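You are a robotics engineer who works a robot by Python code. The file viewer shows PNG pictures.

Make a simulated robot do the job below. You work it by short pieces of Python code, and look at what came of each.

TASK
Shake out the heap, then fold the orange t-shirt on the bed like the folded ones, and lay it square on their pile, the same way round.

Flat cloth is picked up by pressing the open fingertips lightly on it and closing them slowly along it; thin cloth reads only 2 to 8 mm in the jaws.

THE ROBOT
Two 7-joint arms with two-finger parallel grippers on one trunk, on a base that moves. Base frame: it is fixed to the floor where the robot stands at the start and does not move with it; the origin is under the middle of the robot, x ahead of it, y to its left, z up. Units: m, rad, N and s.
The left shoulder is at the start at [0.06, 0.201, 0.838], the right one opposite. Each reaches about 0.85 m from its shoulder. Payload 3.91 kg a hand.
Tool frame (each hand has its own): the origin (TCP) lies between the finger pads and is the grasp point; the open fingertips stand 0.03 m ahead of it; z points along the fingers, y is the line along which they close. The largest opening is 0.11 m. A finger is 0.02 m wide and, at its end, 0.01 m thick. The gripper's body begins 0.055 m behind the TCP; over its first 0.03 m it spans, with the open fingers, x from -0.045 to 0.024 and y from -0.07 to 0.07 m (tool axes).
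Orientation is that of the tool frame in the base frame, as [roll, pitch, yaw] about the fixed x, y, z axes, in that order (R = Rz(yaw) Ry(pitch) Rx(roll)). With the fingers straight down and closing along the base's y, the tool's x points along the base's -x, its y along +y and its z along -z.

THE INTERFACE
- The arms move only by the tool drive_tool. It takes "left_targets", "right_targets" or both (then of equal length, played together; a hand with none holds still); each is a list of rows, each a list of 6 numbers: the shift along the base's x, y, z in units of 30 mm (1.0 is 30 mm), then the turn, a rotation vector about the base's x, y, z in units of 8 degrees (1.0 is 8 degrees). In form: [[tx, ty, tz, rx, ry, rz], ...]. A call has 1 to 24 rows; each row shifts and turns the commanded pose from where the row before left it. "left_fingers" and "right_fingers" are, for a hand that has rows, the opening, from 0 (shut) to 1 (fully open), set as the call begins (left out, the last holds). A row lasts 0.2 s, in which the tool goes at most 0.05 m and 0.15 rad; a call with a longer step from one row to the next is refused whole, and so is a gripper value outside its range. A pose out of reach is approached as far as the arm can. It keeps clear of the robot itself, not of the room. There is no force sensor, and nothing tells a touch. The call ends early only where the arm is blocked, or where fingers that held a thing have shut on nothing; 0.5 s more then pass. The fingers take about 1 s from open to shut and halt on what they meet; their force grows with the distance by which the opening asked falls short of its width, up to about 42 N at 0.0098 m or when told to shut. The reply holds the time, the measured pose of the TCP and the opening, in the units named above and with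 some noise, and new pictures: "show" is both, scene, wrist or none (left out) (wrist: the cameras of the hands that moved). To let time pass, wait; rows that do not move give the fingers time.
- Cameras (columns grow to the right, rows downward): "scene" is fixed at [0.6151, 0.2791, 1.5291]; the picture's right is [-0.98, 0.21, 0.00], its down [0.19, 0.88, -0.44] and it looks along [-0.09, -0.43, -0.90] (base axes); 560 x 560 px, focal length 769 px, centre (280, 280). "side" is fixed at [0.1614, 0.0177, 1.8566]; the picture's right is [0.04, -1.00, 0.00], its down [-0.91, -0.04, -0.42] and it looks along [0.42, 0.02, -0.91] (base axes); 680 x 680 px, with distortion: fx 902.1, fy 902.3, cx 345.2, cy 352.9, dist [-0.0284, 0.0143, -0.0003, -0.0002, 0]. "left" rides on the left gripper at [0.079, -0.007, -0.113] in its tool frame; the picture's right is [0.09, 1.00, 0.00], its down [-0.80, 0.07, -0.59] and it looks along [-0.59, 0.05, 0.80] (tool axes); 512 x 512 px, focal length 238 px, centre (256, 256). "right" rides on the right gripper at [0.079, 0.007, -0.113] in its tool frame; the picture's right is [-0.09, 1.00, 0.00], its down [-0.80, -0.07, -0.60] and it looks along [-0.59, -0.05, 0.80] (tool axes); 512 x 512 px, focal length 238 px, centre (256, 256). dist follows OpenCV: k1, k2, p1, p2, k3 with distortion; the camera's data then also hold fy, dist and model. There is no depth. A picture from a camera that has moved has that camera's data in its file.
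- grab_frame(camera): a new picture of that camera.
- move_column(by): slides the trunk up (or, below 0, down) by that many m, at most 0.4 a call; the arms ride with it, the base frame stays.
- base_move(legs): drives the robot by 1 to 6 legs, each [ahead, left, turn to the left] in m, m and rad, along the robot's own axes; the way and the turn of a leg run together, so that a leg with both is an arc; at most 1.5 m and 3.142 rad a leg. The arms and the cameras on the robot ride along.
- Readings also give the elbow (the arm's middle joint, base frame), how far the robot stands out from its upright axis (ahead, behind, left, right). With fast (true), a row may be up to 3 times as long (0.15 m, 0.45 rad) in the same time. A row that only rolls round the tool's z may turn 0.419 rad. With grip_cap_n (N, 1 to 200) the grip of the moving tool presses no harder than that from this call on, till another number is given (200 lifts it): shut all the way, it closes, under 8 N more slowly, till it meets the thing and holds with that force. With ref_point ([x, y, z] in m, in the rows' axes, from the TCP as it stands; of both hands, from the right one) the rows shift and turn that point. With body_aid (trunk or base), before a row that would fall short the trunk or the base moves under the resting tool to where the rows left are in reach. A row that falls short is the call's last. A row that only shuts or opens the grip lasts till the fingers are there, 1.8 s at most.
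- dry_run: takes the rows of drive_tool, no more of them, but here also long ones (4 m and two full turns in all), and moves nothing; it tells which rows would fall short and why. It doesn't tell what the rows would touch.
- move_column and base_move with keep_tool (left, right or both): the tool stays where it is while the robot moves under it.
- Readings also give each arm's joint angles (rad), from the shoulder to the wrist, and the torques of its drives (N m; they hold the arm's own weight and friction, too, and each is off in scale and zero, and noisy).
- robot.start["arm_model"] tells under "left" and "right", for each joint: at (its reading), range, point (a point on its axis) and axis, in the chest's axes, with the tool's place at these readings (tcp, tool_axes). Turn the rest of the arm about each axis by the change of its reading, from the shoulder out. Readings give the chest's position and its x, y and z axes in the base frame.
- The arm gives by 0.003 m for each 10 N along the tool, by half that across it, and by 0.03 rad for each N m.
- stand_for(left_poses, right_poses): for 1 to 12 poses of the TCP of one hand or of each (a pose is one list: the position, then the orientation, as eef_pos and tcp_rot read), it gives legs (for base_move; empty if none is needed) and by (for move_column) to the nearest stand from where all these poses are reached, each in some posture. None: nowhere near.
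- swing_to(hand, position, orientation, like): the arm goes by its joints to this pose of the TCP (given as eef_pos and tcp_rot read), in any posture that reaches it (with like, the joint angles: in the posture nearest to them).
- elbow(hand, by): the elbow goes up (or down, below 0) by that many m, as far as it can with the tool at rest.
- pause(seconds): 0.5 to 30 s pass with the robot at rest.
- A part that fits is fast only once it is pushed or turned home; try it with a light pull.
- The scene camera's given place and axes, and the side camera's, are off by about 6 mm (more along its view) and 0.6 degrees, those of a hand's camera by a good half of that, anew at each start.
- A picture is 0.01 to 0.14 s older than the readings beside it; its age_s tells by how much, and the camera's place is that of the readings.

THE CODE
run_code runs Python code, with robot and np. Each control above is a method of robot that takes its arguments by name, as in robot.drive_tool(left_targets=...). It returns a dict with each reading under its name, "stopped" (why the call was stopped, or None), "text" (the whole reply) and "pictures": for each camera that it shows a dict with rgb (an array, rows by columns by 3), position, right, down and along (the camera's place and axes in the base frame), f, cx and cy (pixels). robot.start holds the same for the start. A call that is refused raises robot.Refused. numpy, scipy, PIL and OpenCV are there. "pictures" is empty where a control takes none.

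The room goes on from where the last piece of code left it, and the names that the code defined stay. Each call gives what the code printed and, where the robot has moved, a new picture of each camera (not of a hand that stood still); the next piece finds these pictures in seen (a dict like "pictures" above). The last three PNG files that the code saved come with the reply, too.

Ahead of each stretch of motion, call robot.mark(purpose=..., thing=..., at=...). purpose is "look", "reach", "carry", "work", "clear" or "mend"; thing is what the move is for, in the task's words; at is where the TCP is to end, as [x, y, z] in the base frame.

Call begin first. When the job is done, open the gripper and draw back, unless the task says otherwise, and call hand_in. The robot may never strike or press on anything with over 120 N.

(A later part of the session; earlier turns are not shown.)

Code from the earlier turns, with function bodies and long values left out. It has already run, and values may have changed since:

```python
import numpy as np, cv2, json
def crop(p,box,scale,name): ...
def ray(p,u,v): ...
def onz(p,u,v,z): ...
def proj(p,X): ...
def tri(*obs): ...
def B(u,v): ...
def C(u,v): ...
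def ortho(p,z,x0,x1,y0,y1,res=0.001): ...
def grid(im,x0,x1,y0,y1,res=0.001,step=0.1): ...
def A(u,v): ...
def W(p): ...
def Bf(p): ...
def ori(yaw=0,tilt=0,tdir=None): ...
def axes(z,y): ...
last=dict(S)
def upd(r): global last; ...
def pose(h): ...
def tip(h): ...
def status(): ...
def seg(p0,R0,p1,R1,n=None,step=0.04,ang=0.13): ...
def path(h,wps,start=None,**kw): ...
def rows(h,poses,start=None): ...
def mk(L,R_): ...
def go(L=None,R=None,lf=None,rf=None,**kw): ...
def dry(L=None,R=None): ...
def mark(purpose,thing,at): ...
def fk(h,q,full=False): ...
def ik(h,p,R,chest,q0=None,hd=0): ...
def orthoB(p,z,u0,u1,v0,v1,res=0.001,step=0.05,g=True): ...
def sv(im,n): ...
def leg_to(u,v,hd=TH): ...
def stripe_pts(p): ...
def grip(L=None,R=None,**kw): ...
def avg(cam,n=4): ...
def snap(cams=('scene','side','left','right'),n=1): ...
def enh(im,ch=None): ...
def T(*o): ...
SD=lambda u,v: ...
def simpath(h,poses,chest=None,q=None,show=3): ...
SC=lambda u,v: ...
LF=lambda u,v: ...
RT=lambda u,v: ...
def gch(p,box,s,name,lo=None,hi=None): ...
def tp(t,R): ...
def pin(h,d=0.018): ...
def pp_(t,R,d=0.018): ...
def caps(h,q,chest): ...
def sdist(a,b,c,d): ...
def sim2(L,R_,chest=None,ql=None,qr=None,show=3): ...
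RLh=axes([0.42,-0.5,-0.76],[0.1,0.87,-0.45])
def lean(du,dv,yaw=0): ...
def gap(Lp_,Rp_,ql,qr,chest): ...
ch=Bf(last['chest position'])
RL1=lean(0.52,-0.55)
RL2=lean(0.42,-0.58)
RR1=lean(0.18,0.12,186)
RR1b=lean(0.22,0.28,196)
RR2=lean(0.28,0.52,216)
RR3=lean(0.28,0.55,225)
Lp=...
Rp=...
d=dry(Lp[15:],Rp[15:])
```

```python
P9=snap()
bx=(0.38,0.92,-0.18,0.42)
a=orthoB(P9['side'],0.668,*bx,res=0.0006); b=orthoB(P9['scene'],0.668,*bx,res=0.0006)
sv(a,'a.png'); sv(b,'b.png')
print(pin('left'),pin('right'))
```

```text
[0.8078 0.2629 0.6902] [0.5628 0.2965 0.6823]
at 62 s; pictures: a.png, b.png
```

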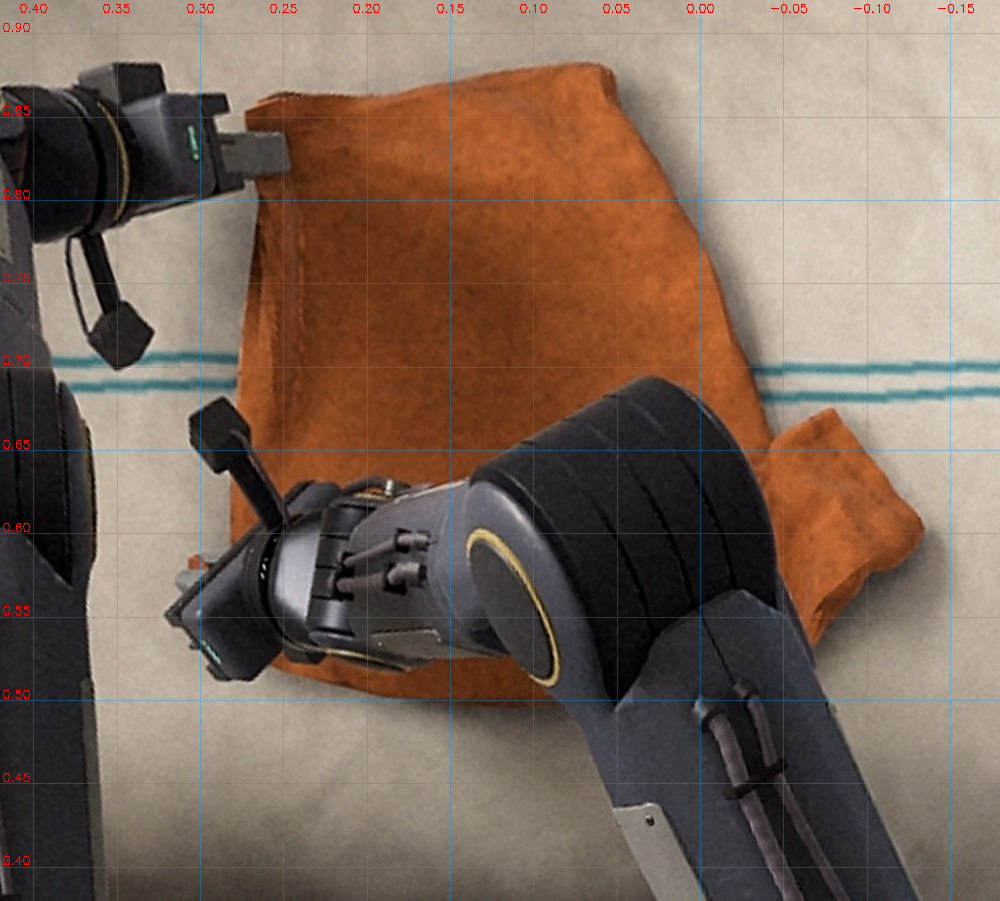

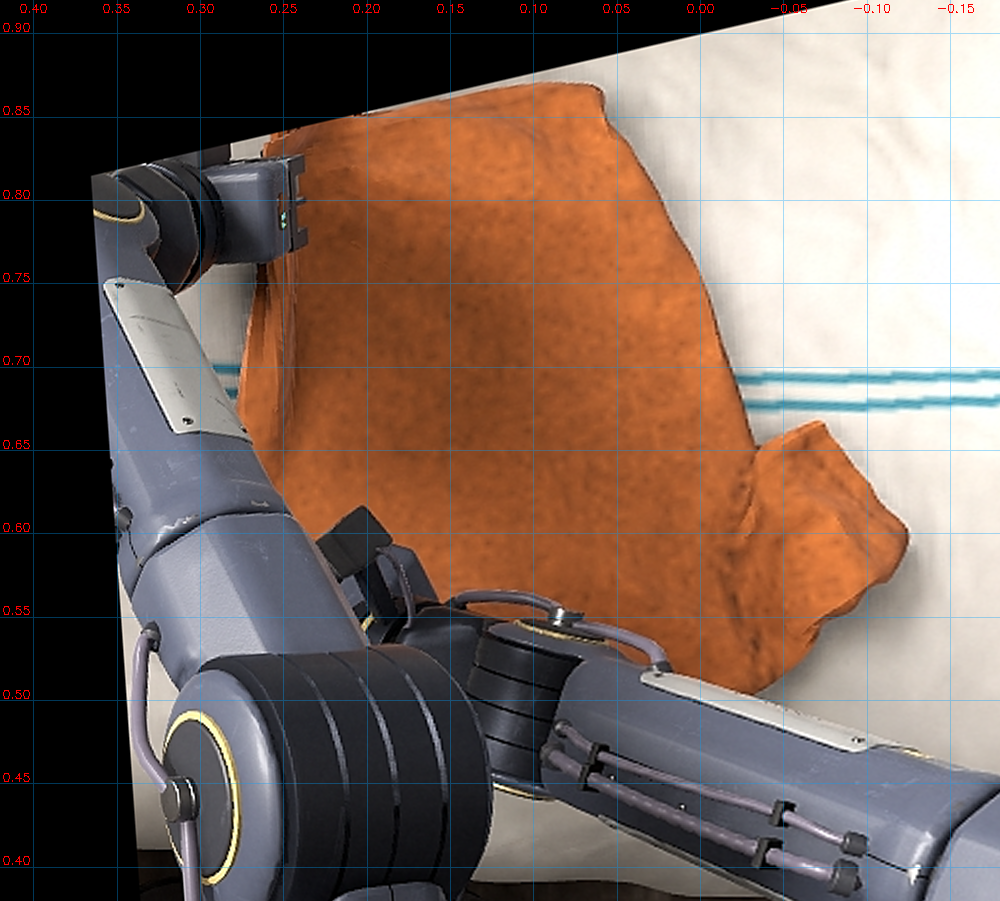

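```python
RLa=lean(0.42,-0.58); RRa=lean(0.12,0.40,212)
Lp=path('left',[(pp_([0.775,0.245,0.75],RLa),RLa,3),(pp_([0.655,0.245,0.83],RLa),RLa,5)])
Rp=path('right',[(pp_([0.538,0.255,0.78],lean(0.24,0.52,221)),lean(0.24,0.52,221),3),(pp_([0.425,0.205,0.89],RRa),RRa,5)])
print(np.array([round(np.linalg.norm(a[0]+0.018*a[1][:,2]-b[0]-0.018*b[1][:,2]),3) for a,b in zip(Lp,Rp)]))
sim2(Lp,Rp,show=2); d=dry(Lp,Rp)
if 'every row' in d['text']:
    mark('mend','orange t-shirt (free the tucked-under shoulder)',[0.425,0.20,0.90])
    r=go(Lp,Rp); status()
```

```text
[0.244 0.241 0.239 0.238 0.238 0.238 0.239 0.241]
1 L [-0.   1.4 -0.6  1.   1.4  0.9 -1. ] 0.0 R [-0.5  1.2  0.   1.6 -0.9 -0.1 -2.5] 0.0 gap 0.055 fore cam low 0.740 body
3 L [-0.1  1.2 -0.6  1.2  1.4  0.9 -1.1] 0.0 R [-0.5  1.   0.1  1.8 -0.9  0.1 -2.5] 0.0 gap 0.062 fore cam low 0.776 body
5 L [-0.2  1.1 -0.6  1.5  1.5  0.8 -1.3] 0.0 R [-0.4  0.8  0.2  1.9 -0.8  0.2 -2.4] 0.0 gap 0.074 fore cam low 0.808 body
7 L [-0.2  0.9 -0.6  1.7  1.5  0.8 -1.3] 0.0 R [-0.4  0.7  0.4  2.  -0.7  0.4 -2.4] 0.0 gap 0.088 fore cam low 0.840 body
every row is in reach
left tcp [0.6484 0.2555 0.843 ] tip [0.6609 0.238  0.8221] z [ 0.42 -0.58 -0.7 ] y [ 0.14  0.8  -0.58] open 0.0049 q [-0.243, 0.894, -0.621, 1.691, 1.466, 0.817, -1.344] elb [0.39 0.31 1.24]
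right tcp [0.4223 0.1991 0.9061] tip [0.4259 0.2113 0.8789] z [ 0.12  0.4  -0.91] y [ 0.55 -0.79 -0.28] open 0.0046 q [-0.417, 0.682, 0.379, 2.025, -0.688, 0.415, -2.403] elb [ 0.33 -0.11  1.3 ]
t 64.3 stopped None base [0.0757 0.0982] -0.0027144412854444022 chest z 1.0222
at 64 s; pictures: scene, right, left, side
```

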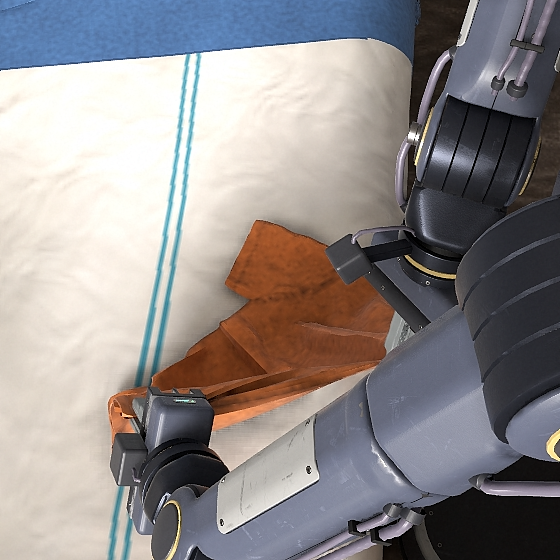

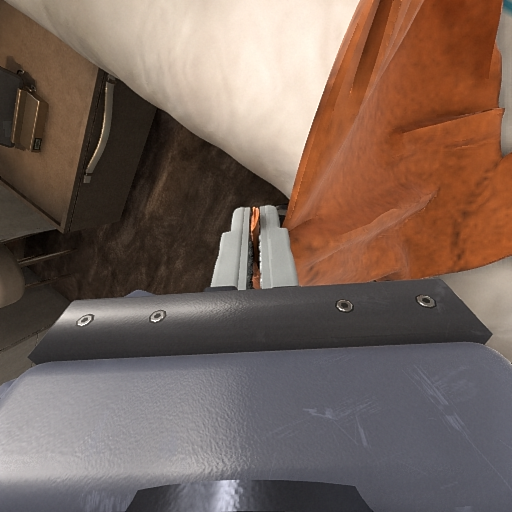

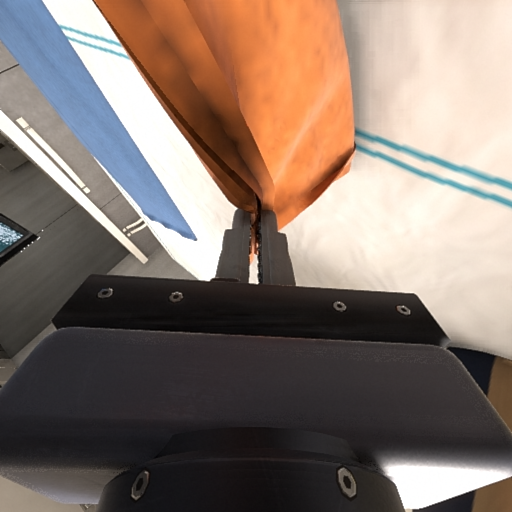

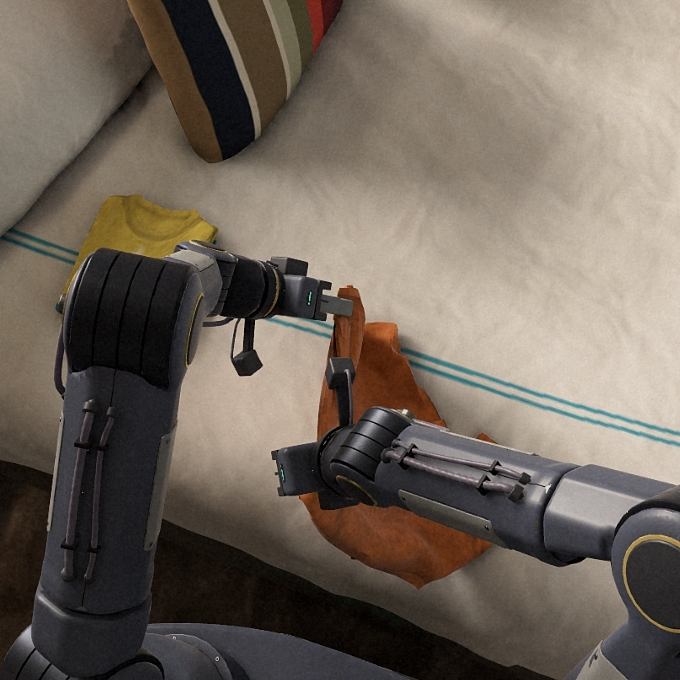

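```python
P10=snap(n=2)
crop(P10['side'],(270,440,520,610),4.5,'a.png'); gch(P10['side'],(270,440,520,610),4.5,'b.png',10,110)
sv(orthoB(P10['side'],0.668,0.3,0.85,-0.15,0.4,res=0.0007),'c.png')
```

```text
at 65 s; pictures: a.png, b.png, c.png
```

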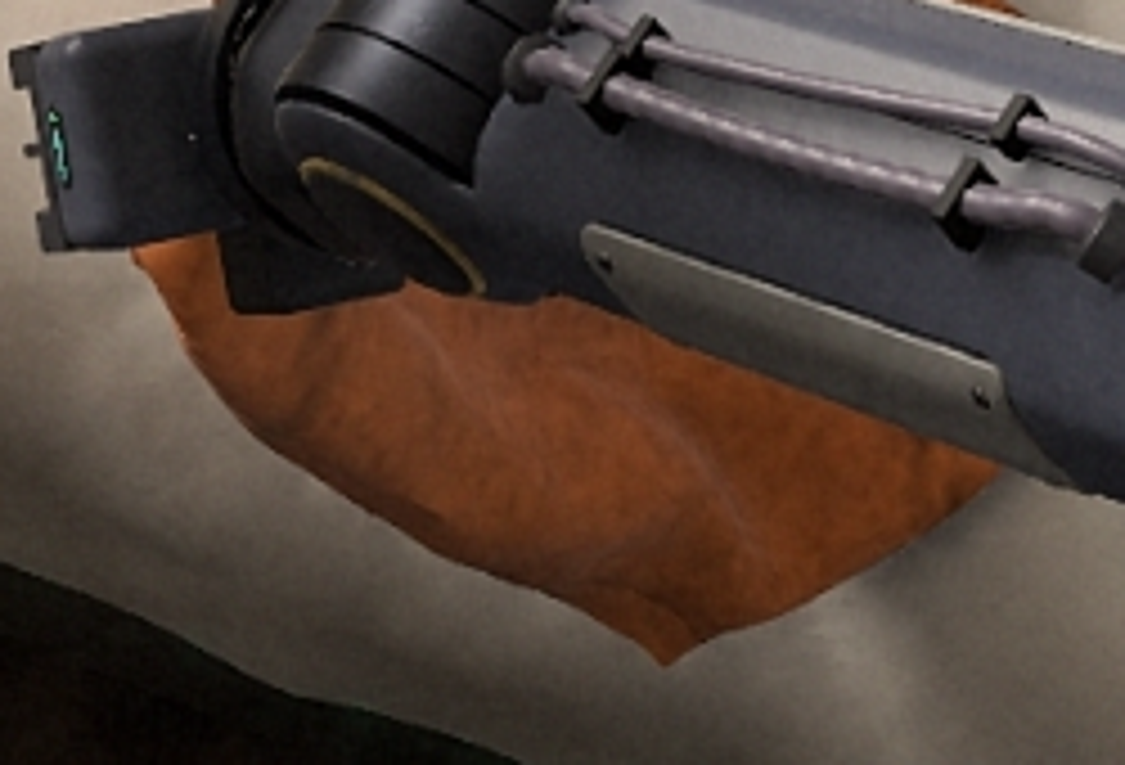

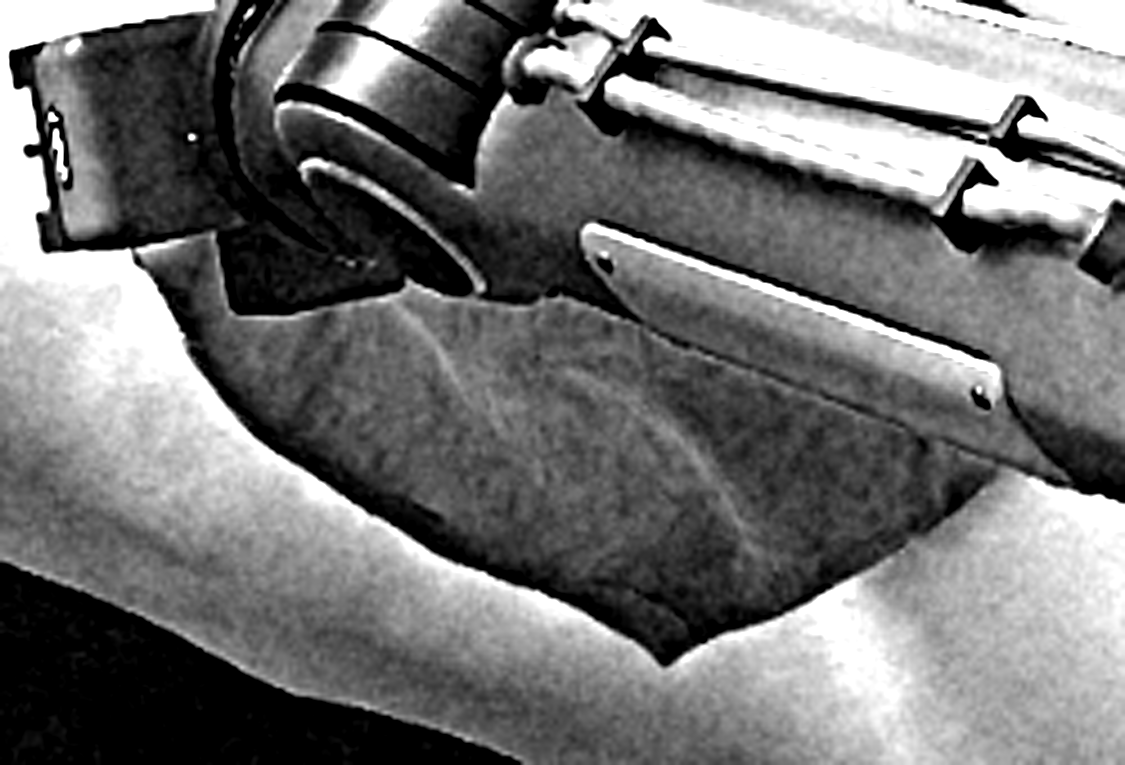

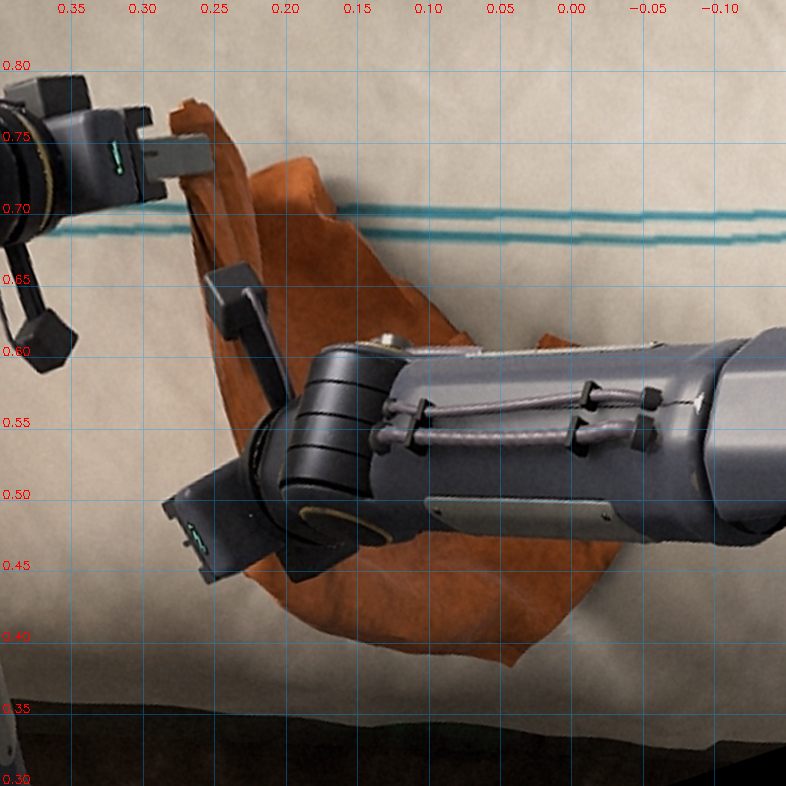

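```python
RRb=lean(0.05,0.42,212); RRc=lean(0.1,0.52,220); RRd=lean(0.28,0.55,225); RLb=lean(0.3,-0.58)
Lp=path('left',[(pp_([0.58,0.235,0.82],RLb),RLb,3),(pp_([0.58,0.27,0.72],RLb),RLb,3),(pp_([0.70,0.295,0.70],RLa),RLa,4),(pp_([0.815,0.30,0.69],RLa),RLa,4)])
Rp=path('right',[(pp_([0.345,0.20,0.87],RRb),RRb,3),(pp_([0.342,0.265,0.735],RRc),RRc,3),(pp_([0.46,0.305,0.70],RRd),RRd,4),(pp_([0.572,0.325,0.683],RRd),RRd,4)])
print(np.array([round(np.linalg.norm(a[0]+0.018*a[1][:,2]-b[0]-0.018*b[1][:,2]),3) for a,b in zip(Lp,Rp)]))
sim2(Lp,Rp,show=2); d=dry(Lp,Rp)
if 'every row' in d['text']:
    mark('mend','orange t-shirt (comb the shoulder out over the bed edge)',[0.567,0.315,0.70])
    r=go(Lp[:6],Rp[:6]); status()
```

```text
[0.242 0.243 0.243 0.24  0.239 0.239 0.239 0.239 0.24  0.24  0.241 0.242
 0.243 0.244]
1 L [-0.3  0.9 -0.6  1.8  1.4  0.8 -1.3] 0.0 R [-0.5  0.7  0.3  2.2 -0.7  0.3 -2.3] 0.0 gap 0.099 fore cam low 0.837 body
3 L [-0.2  0.9 -0.6  1.9  1.5  0.8 -1.4] 0.0 R [-0.8  0.8  0.   2.2 -0.7 -0.  -2.2] 0.0 gap 0.105 up body low 0.802 body
5 L [-0.1  1.1 -0.6  1.8  1.5  0.8 -1.6] 0.0 R [-1.   1.2 -0.2  2.1 -0.5 -0.4 -2.4] 0.0 gap 0.079 up fore low 0.735 body
7 L [-0.   1.2 -0.6  1.6  1.5  0.9 -1.5] 0.0 R [-1.   1.3 -0.3  1.9 -0.5 -0.4 -2.4] 0.0 gap 0.069 up fore low 0.723 body
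9 L [ 0.   1.3 -0.6  1.3  1.5  0.9 -1.4] 0.0 R [-1.   1.4 -0.3  1.8 -0.5 -0.4 -2.5] 0.0 gap 0.060 up fore low 0.710 body
11 L [ 0.   1.4 -0.6  1.   1.4  0.9 -1.2] 0.0 R [-0.8  1.4 -0.2  1.6 -0.7 -0.3 -2.4] 0.0 gap 0.074 up fore low 0.705 body
13 L [ 0.1  1.6 -0.7  0.6  1.4  1.  -0.9] 0.0 R [-0.6  1.5 -0.   1.4 -1.  -0.1 -2.5] 0.0 gap 0.049 fore cam low 0.700 body
every row is in reach
left tcp [0.5738 0.2801 0.7334] tip [0.5827 0.2627 0.7106] z [ 0.3  -0.58 -0.76] y [ 0.1   0.81 -0.58] open 0.0049 q [-0.096, 1.072, -0.597, 1.782, 1.555, 0.843, -1.597] elb [0.43 0.33 1.18]
right tcp [0.3404 0.2546 0.7509] tip [0.3434 0.2701 0.7254] z [ 0.1   0.52 -0.85] y [ 0.65 -0.68 -0.33] open 0.0046 q [-1.093, 1.197, -0.258, 2.103, -0.614, -0.449, -2.232] elb [0.28 0.12 1.23]
t 66.9 stopped None base [0.0757 0.0981] -0.0027144412854444022 chest z 1.0224
at 67 s; pictures: scene, right, left, side
```

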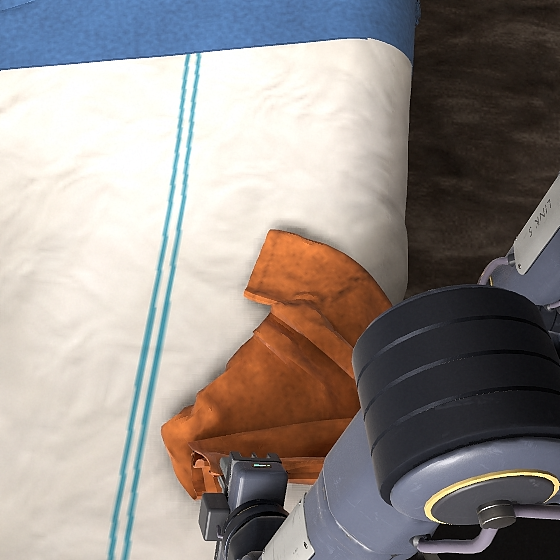

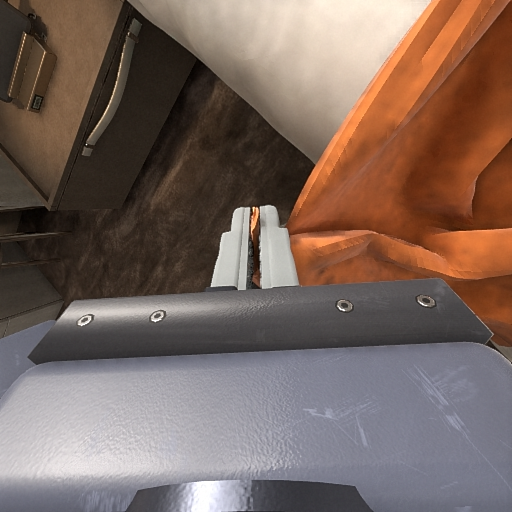

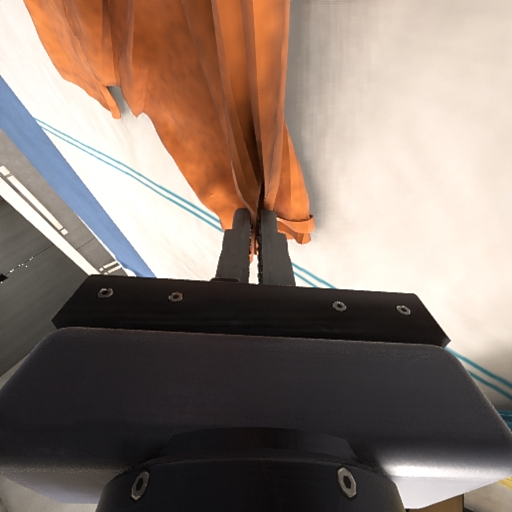

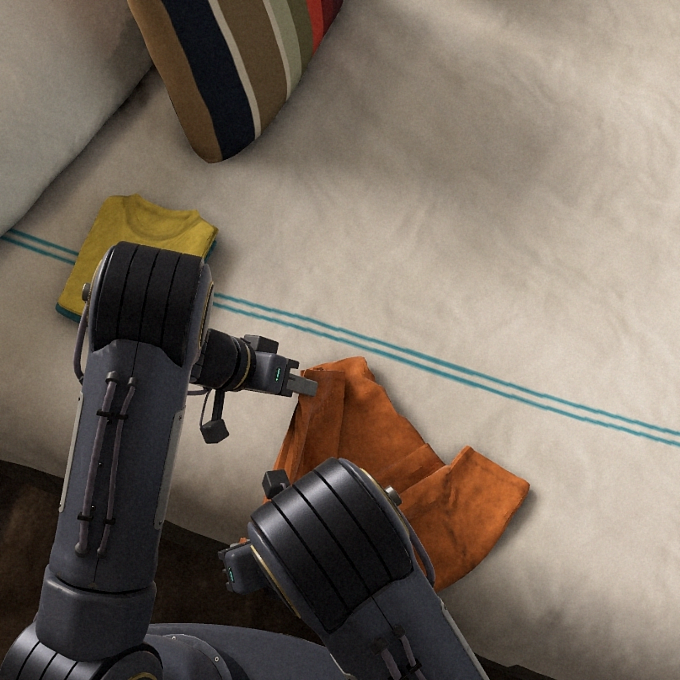

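```python
r=go(Lp[6:],Rp[6:]); status()
```

```text
left tcp [0.808  0.3108 0.7019] tip [0.8206 0.2934 0.6809] z [ 0.42 -0.58 -0.7 ] y [ 0.14  0.8  -0.58] open 0.0049 q [0.122, 1.541, -0.66, 0.595, 1.344, 0.979, -0.895] elb [0.47 0.34 1.02]
right tcp [0.568  0.3163 0.6975] tip [0.5762 0.3328 0.6738] z [ 0.28  0.55 -0.79] y [ 0.74 -0.65 -0.19] open 0.0046 q [-0.628, 1.459, -0.106, 1.351, -1.232, -0.148, -2.091] elb [0.41 0.07 1.12]
t 70.1 stopped None base [0.0757 0.0982] -0.0027144412854444022 chest z 1.022
at 70 s; pictures: scene, right, left, side
```

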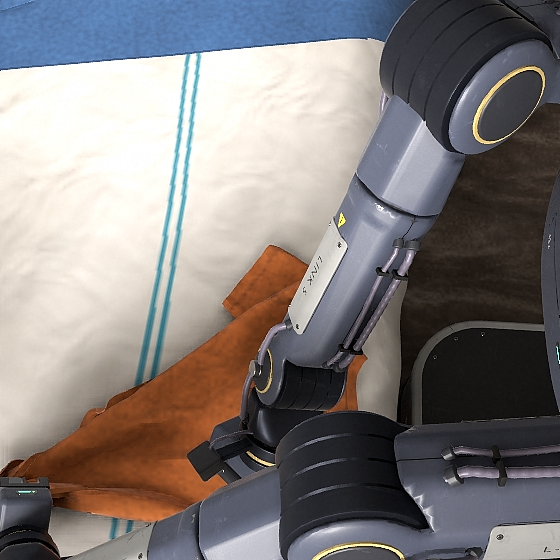

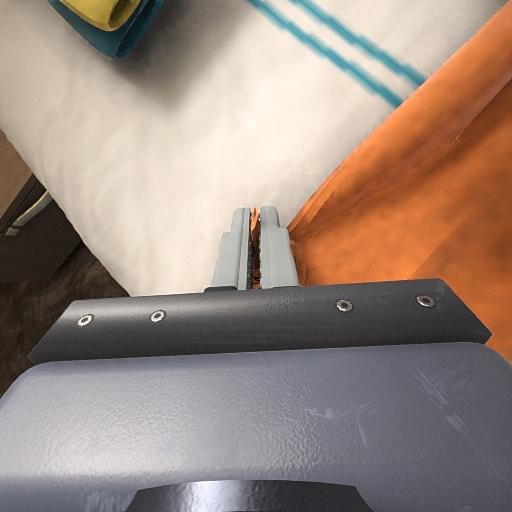

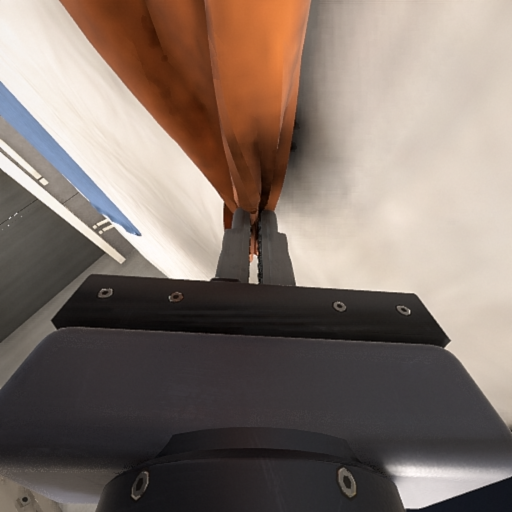

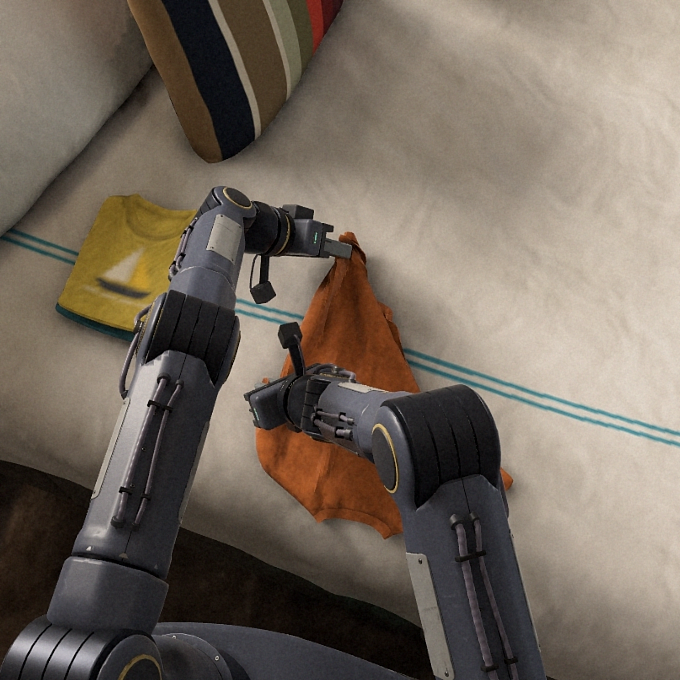

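```python
P11=snap()
bx=(0.33,0.9,-0.12,0.42)
sv(orthoB(P11['side'],0.668,*bx,res=0.0006),'a.png'); sv(orthoB(P11['scene'],0.668,*bx,res=0.0006),'b.png')
```

```text
at 70 s; pictures: a.png, b.png
```

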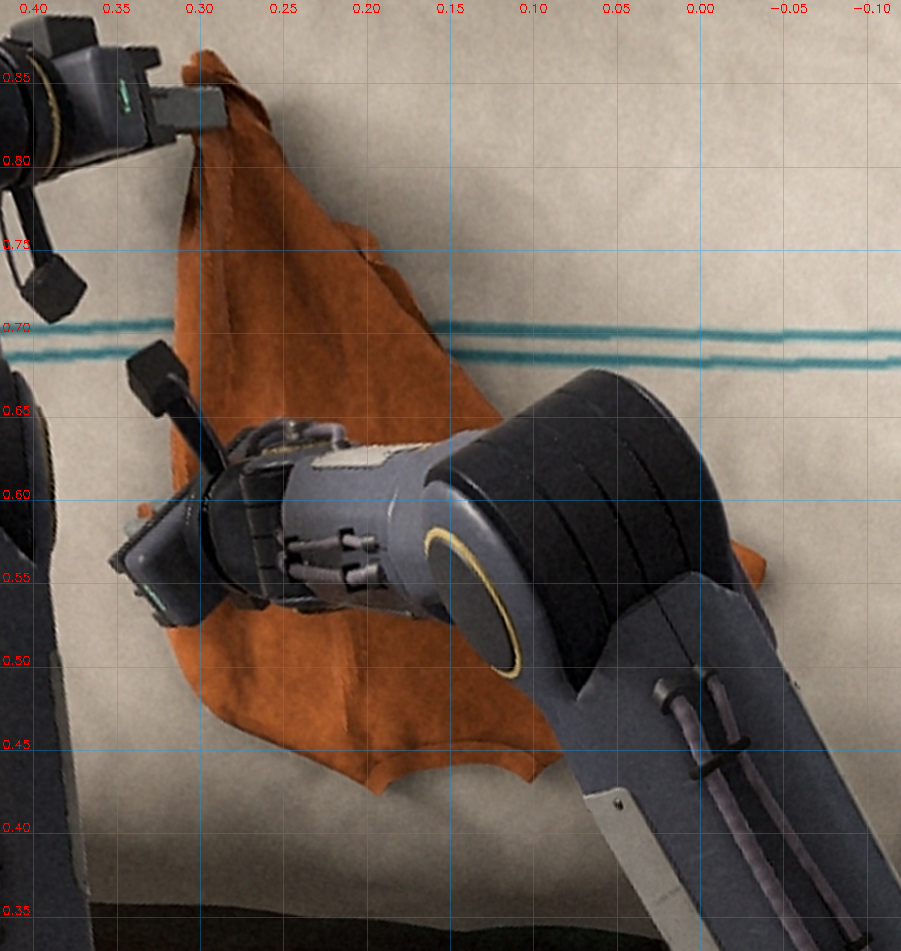

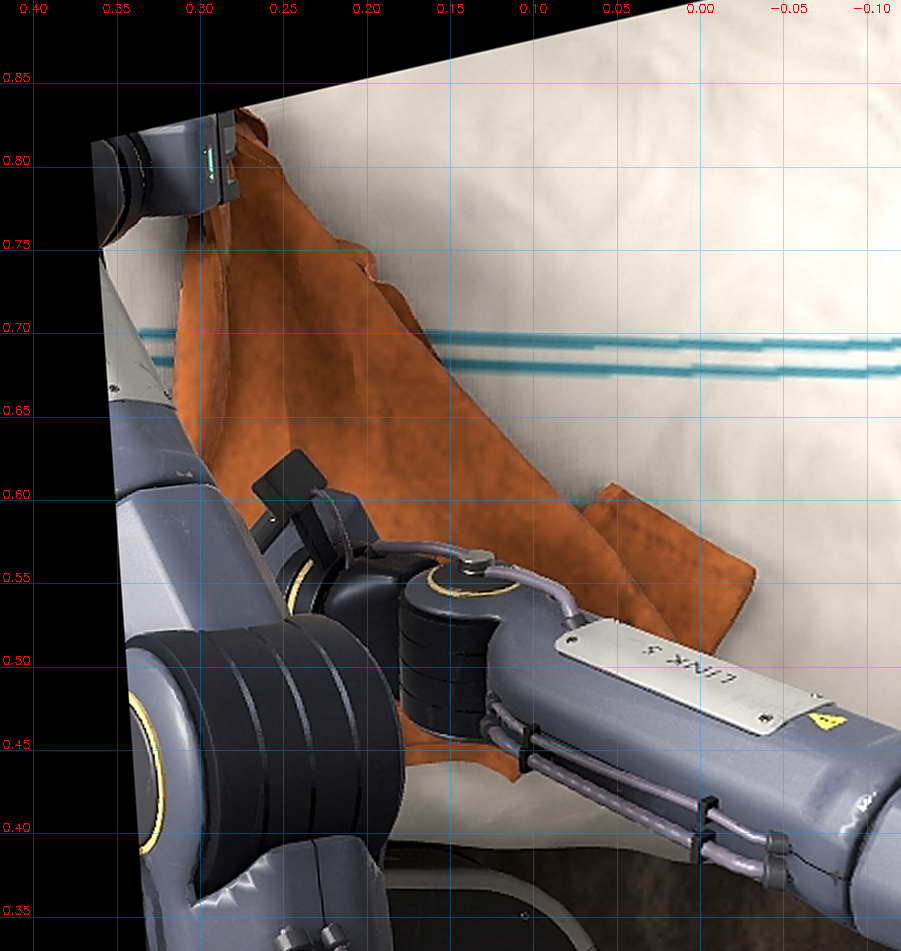

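```python
RgL=ori(-95); RgR=ori(95)
pl,Rl=pose('left'); pr,Rr=pose('right')
Lp=path('left',[(pl,Rl,1),(pl+[-0.01,0.03,0.04],Rl,2),([0.70,0.37,0.80],lean(0.25,-0.35,-25),6),([0.472,0.258,0.755],RgL,11)])
Rp=path('right',[(pr,Rr,1),(pr+[-0.005,-0.015,0.05],Rr,2),([0.52,0.15,0.79],lean(0.15,0.25,180),6),([0.48,0.045,0.755],RgR,11)])
sim2(Lp,Rp,show=3); d=dry(Lp,Rp)
```

```text
2 L [ 0.1  1.4 -0.7  0.7  1.3  1.  -0.9] 0.0 R [-0.6  1.3 -0.   1.5 -1.3 -0.1 -2.1] 0.0 gap 0.071 fore cam low 0.739 body
5 L [-0.   1.3 -0.8  1.   1.2  1.  -1.1] 0.0 R [-0.4  1.1  0.1  1.7 -1.1  0.2 -2. ] 0.0 gap 0.133 up fore low 0.786 body
8 L [-0.2  1.1 -0.9  1.2  1.1  1.  -1.3] 0.0 R [-0.3  1.   0.2  1.8 -0.9  0.4 -1.9] 0.0 gap 0.164 up fore low 0.819 body
11 L [-0.3  1.1 -0.8  1.5  1.   0.9 -1.6] 0.0 R [-0.4  1.   0.   1.9 -0.8  0.4 -1.6] 0.0 gap 0.120 body body low 0.813 body
14 L [-0.4  1.  -0.8  1.7  0.9  0.7 -1.9] 0.0 R [-0.5  1.  -0.1  1.9 -0.7  0.4 -1.3] 0.0 gap 0.095 body body low 0.808 body
17 L [-0.6  1.  -0.8  1.9  0.8  0.5 -2.1] 0.0 R [-0.5  1.  -0.2  1.9 -0.5  0.4 -1. ] 0.0 gap 0.108 body body low 0.804 body
19 L [-0.7  1.  -0.7  2.   0.8  0.4 -2.2] 0.0 R [-0.5  1.  -0.2  1.9 -0.4  0.4 -0.9] 0.0 gap 0.099 fore fore low 0.800 body
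every row is in reach
at 70 s; pictures: scene, side
```

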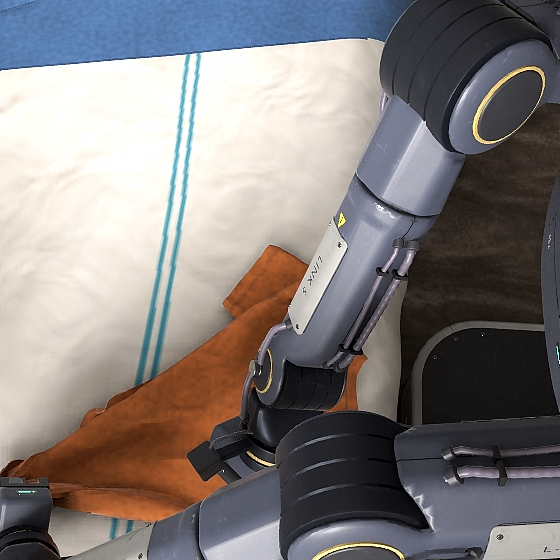

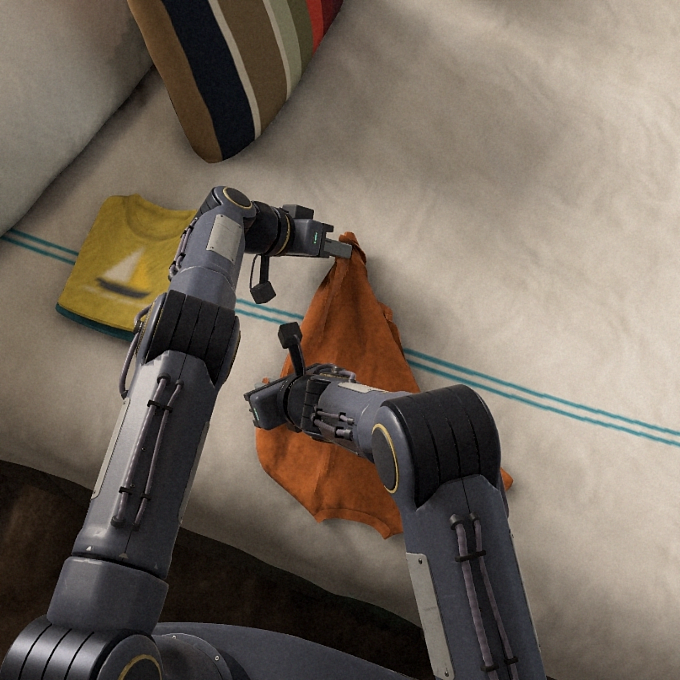

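```python
mark('reach','orange t-shirt (both shoulders)',[0.472,0.258,0.692])
r=go(Lp,Rp,lf=0.42,rf=0.42); status()
P12=snap()
sv(orthoB(P12['left'],0.666,0.38,0.62,0.12,0.38,res=0.0003,step=0.02),'a.png'); sv(orthoB(P12['right'],0.666,0.38,0.62,-0.08,0.18,res=0.0003,step=0.02),'b.png')
```

```text
left tcp [0.4718 0.2566 0.7567] tip [0.4718 0.2567 0.7267] z [-0.  0. -1.] y [ 1.   -0.09 -0.  ] open 0.0462 q [-0.668, 1.021, -0.749, 2.037, 0.754, 0.407, -2.187] elb [0.36 0.19 1.25]
right tcp [0.4786 0.0445 0.7548] tip [0.4785 0.0444 0.7248] z [-0.   -0.01 -1.  ] y [-1.   -0.08  0.  ] open 0.0465 q [-0.473, 0.974, -0.175, 1.909, -0.456, 0.436, -0.857] elb [ 0.39 -0.05  1.24]
t 75.2 stopped None base [0.0757 0.0982] -0.0027144412854444022 chest z 1.0217
at 75 s; pictures: scene, right, left, side, a.png, b.png
```

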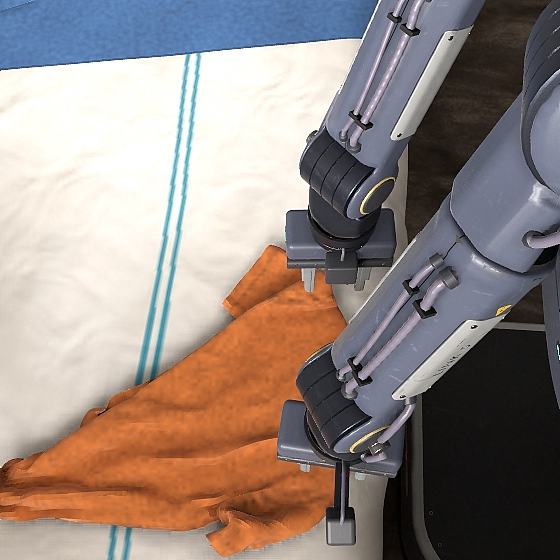

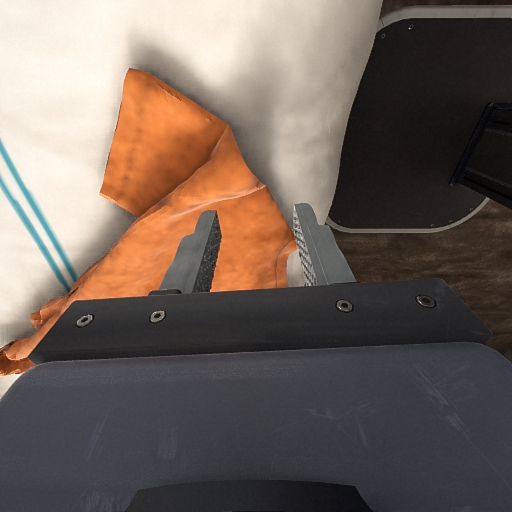

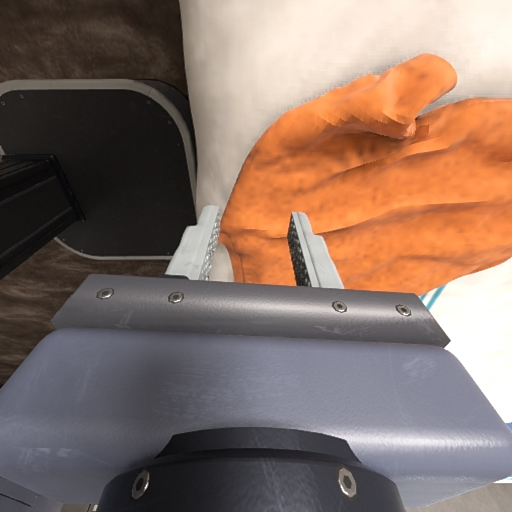

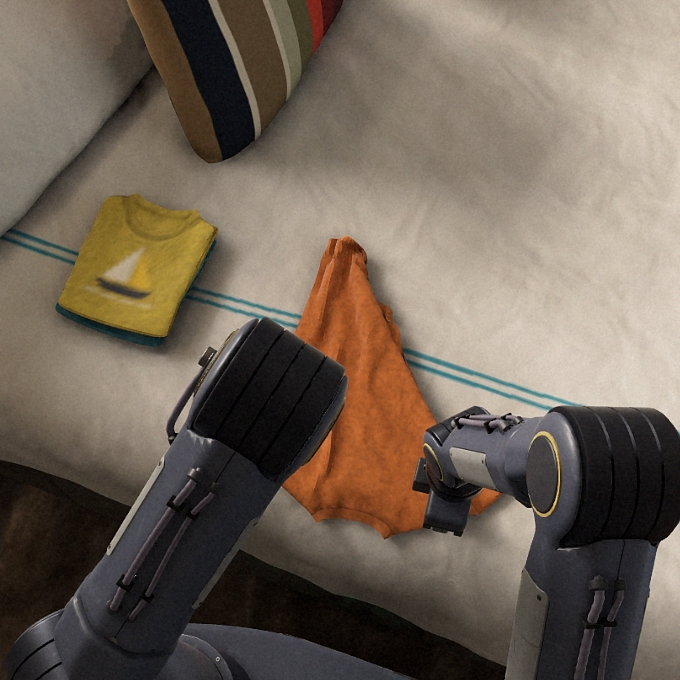

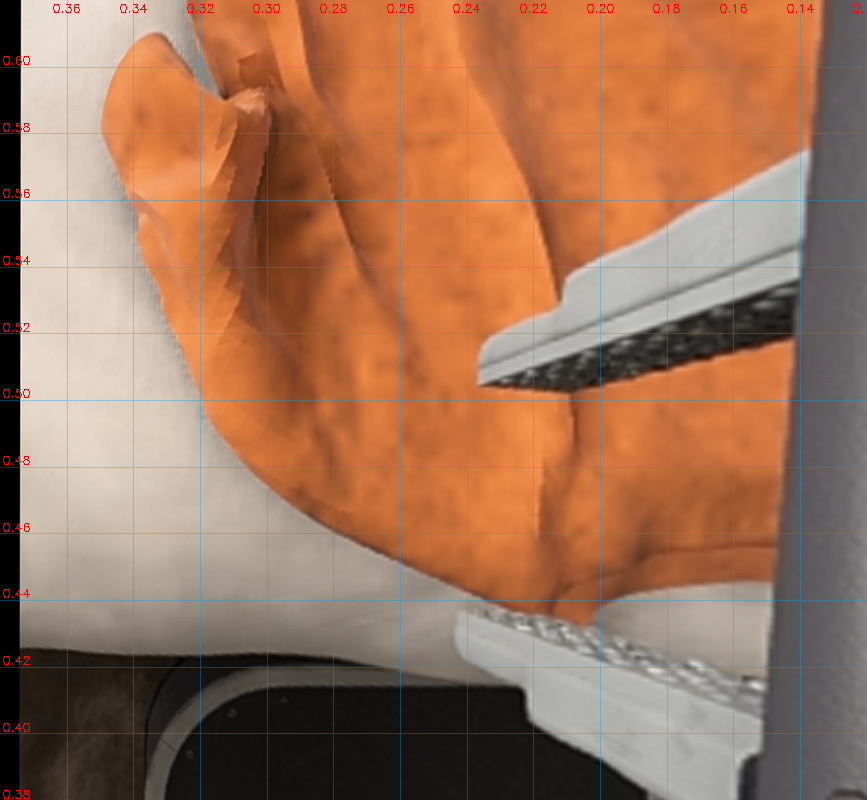

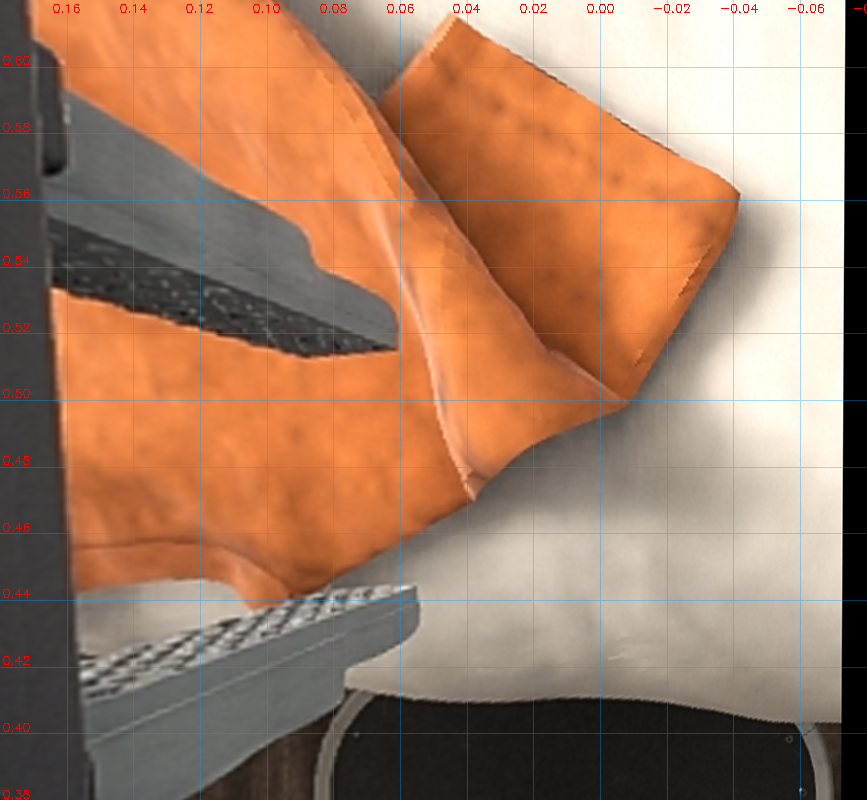

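```python
def force(h,t0):
    q=np.array(last[h+'_joint angles']); J=np.zeros((3,7)); p0=fk(h,q)[0]
    for i in range(7):
        d=np.zeros(7); d[i]=1e-4; J[:,i]=(fk(h,q+d)[0]-p0)/1e-4
    dt=np.array(last[h+'_joint torques'])-np.array(t0)
    return np.linalg.lstsq(J.T,-dt,rcond=None)[0].round(1)
gl=np.array([0.474,0.252,0]); gr=np.array([0.481,0.061,0])
def at(g,tz): return np.array([g[0],g[1],tz+0.03])
r=go(path('left',[(at(gl,0.676),RgL,2)]),path('right',[(at(gr,0.676),RgR,2)]),lf=0.37,rf=0.37); status()
tl,tr=last['left_joint torques'],last['right_joint torques']
r=go(path('left',[(at(gl,0.660),RgL,2)]),path('right',[(at(gr,0.660),RgR,2)])); status()
print(force('left',tl),force('right',tr))
P13=snap(('left','right'))
crop(P13['left'],(150,130,370,300),4.5,'a.png'); crop(P13['right'],(150,130,370,300),4.5,'b.png')
```

```text
left tcp [0.4737 0.252  0.7052] tip [0.4737 0.252  0.6752] z [-0.  0. -1.] y [ 1.   -0.09 -0.  ] open 0.0403 q [-0.539, 1.136, -0.616, 1.981, 0.833, 0.284, -2.253] elb [0.4  0.2  1.21]
right tcp [0.4818 0.0611 0.7061] tip [0.4818 0.0611 0.6761] z [ 0.  0. -1.] y [-1.   -0.09 -0.  ] open 0.0403 q [-0.478, 1.134, -0.19, 1.836, -0.464, 0.342, -0.824] elb [ 0.41 -0.02  1.21]
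t 76.3 stopped None base [0.0757 0.0982] -0.0027144412854444022 chest z 1.0228
left tcp [0.4741 0.2519 0.6925] tip [0.4741 0.2519 0.6625] z [ 0.  0. -1.] y [ 1.   -0.09  0.  ] open 0.0403 q [-0.501, 1.162, -0.578, 1.963, 0.838, 0.246, -2.265] elb [0.41 0.21 1.2 ]
right tcp [0.481  0.0612 0.6921] tip [0.4812 0.0613 0.6621] z [ 0.01  0.   -1.  ] y [-1.   -0.09 -0.01] open 0.0403 q [-0.476, 1.176, -0.201, 1.824, -0.469, 0.309, -0.815] elb [ 0.41 -0.01  1.2 ]
t 76.9 stopped None base [0.0757 0.0982] -0.0027144412854444022 chest z 1.0232
[0.  0.6 7.3] [-0.2 -1.6  9.1]
at 77 s; pictures: scene, right, left, side, a.png, b.png
```

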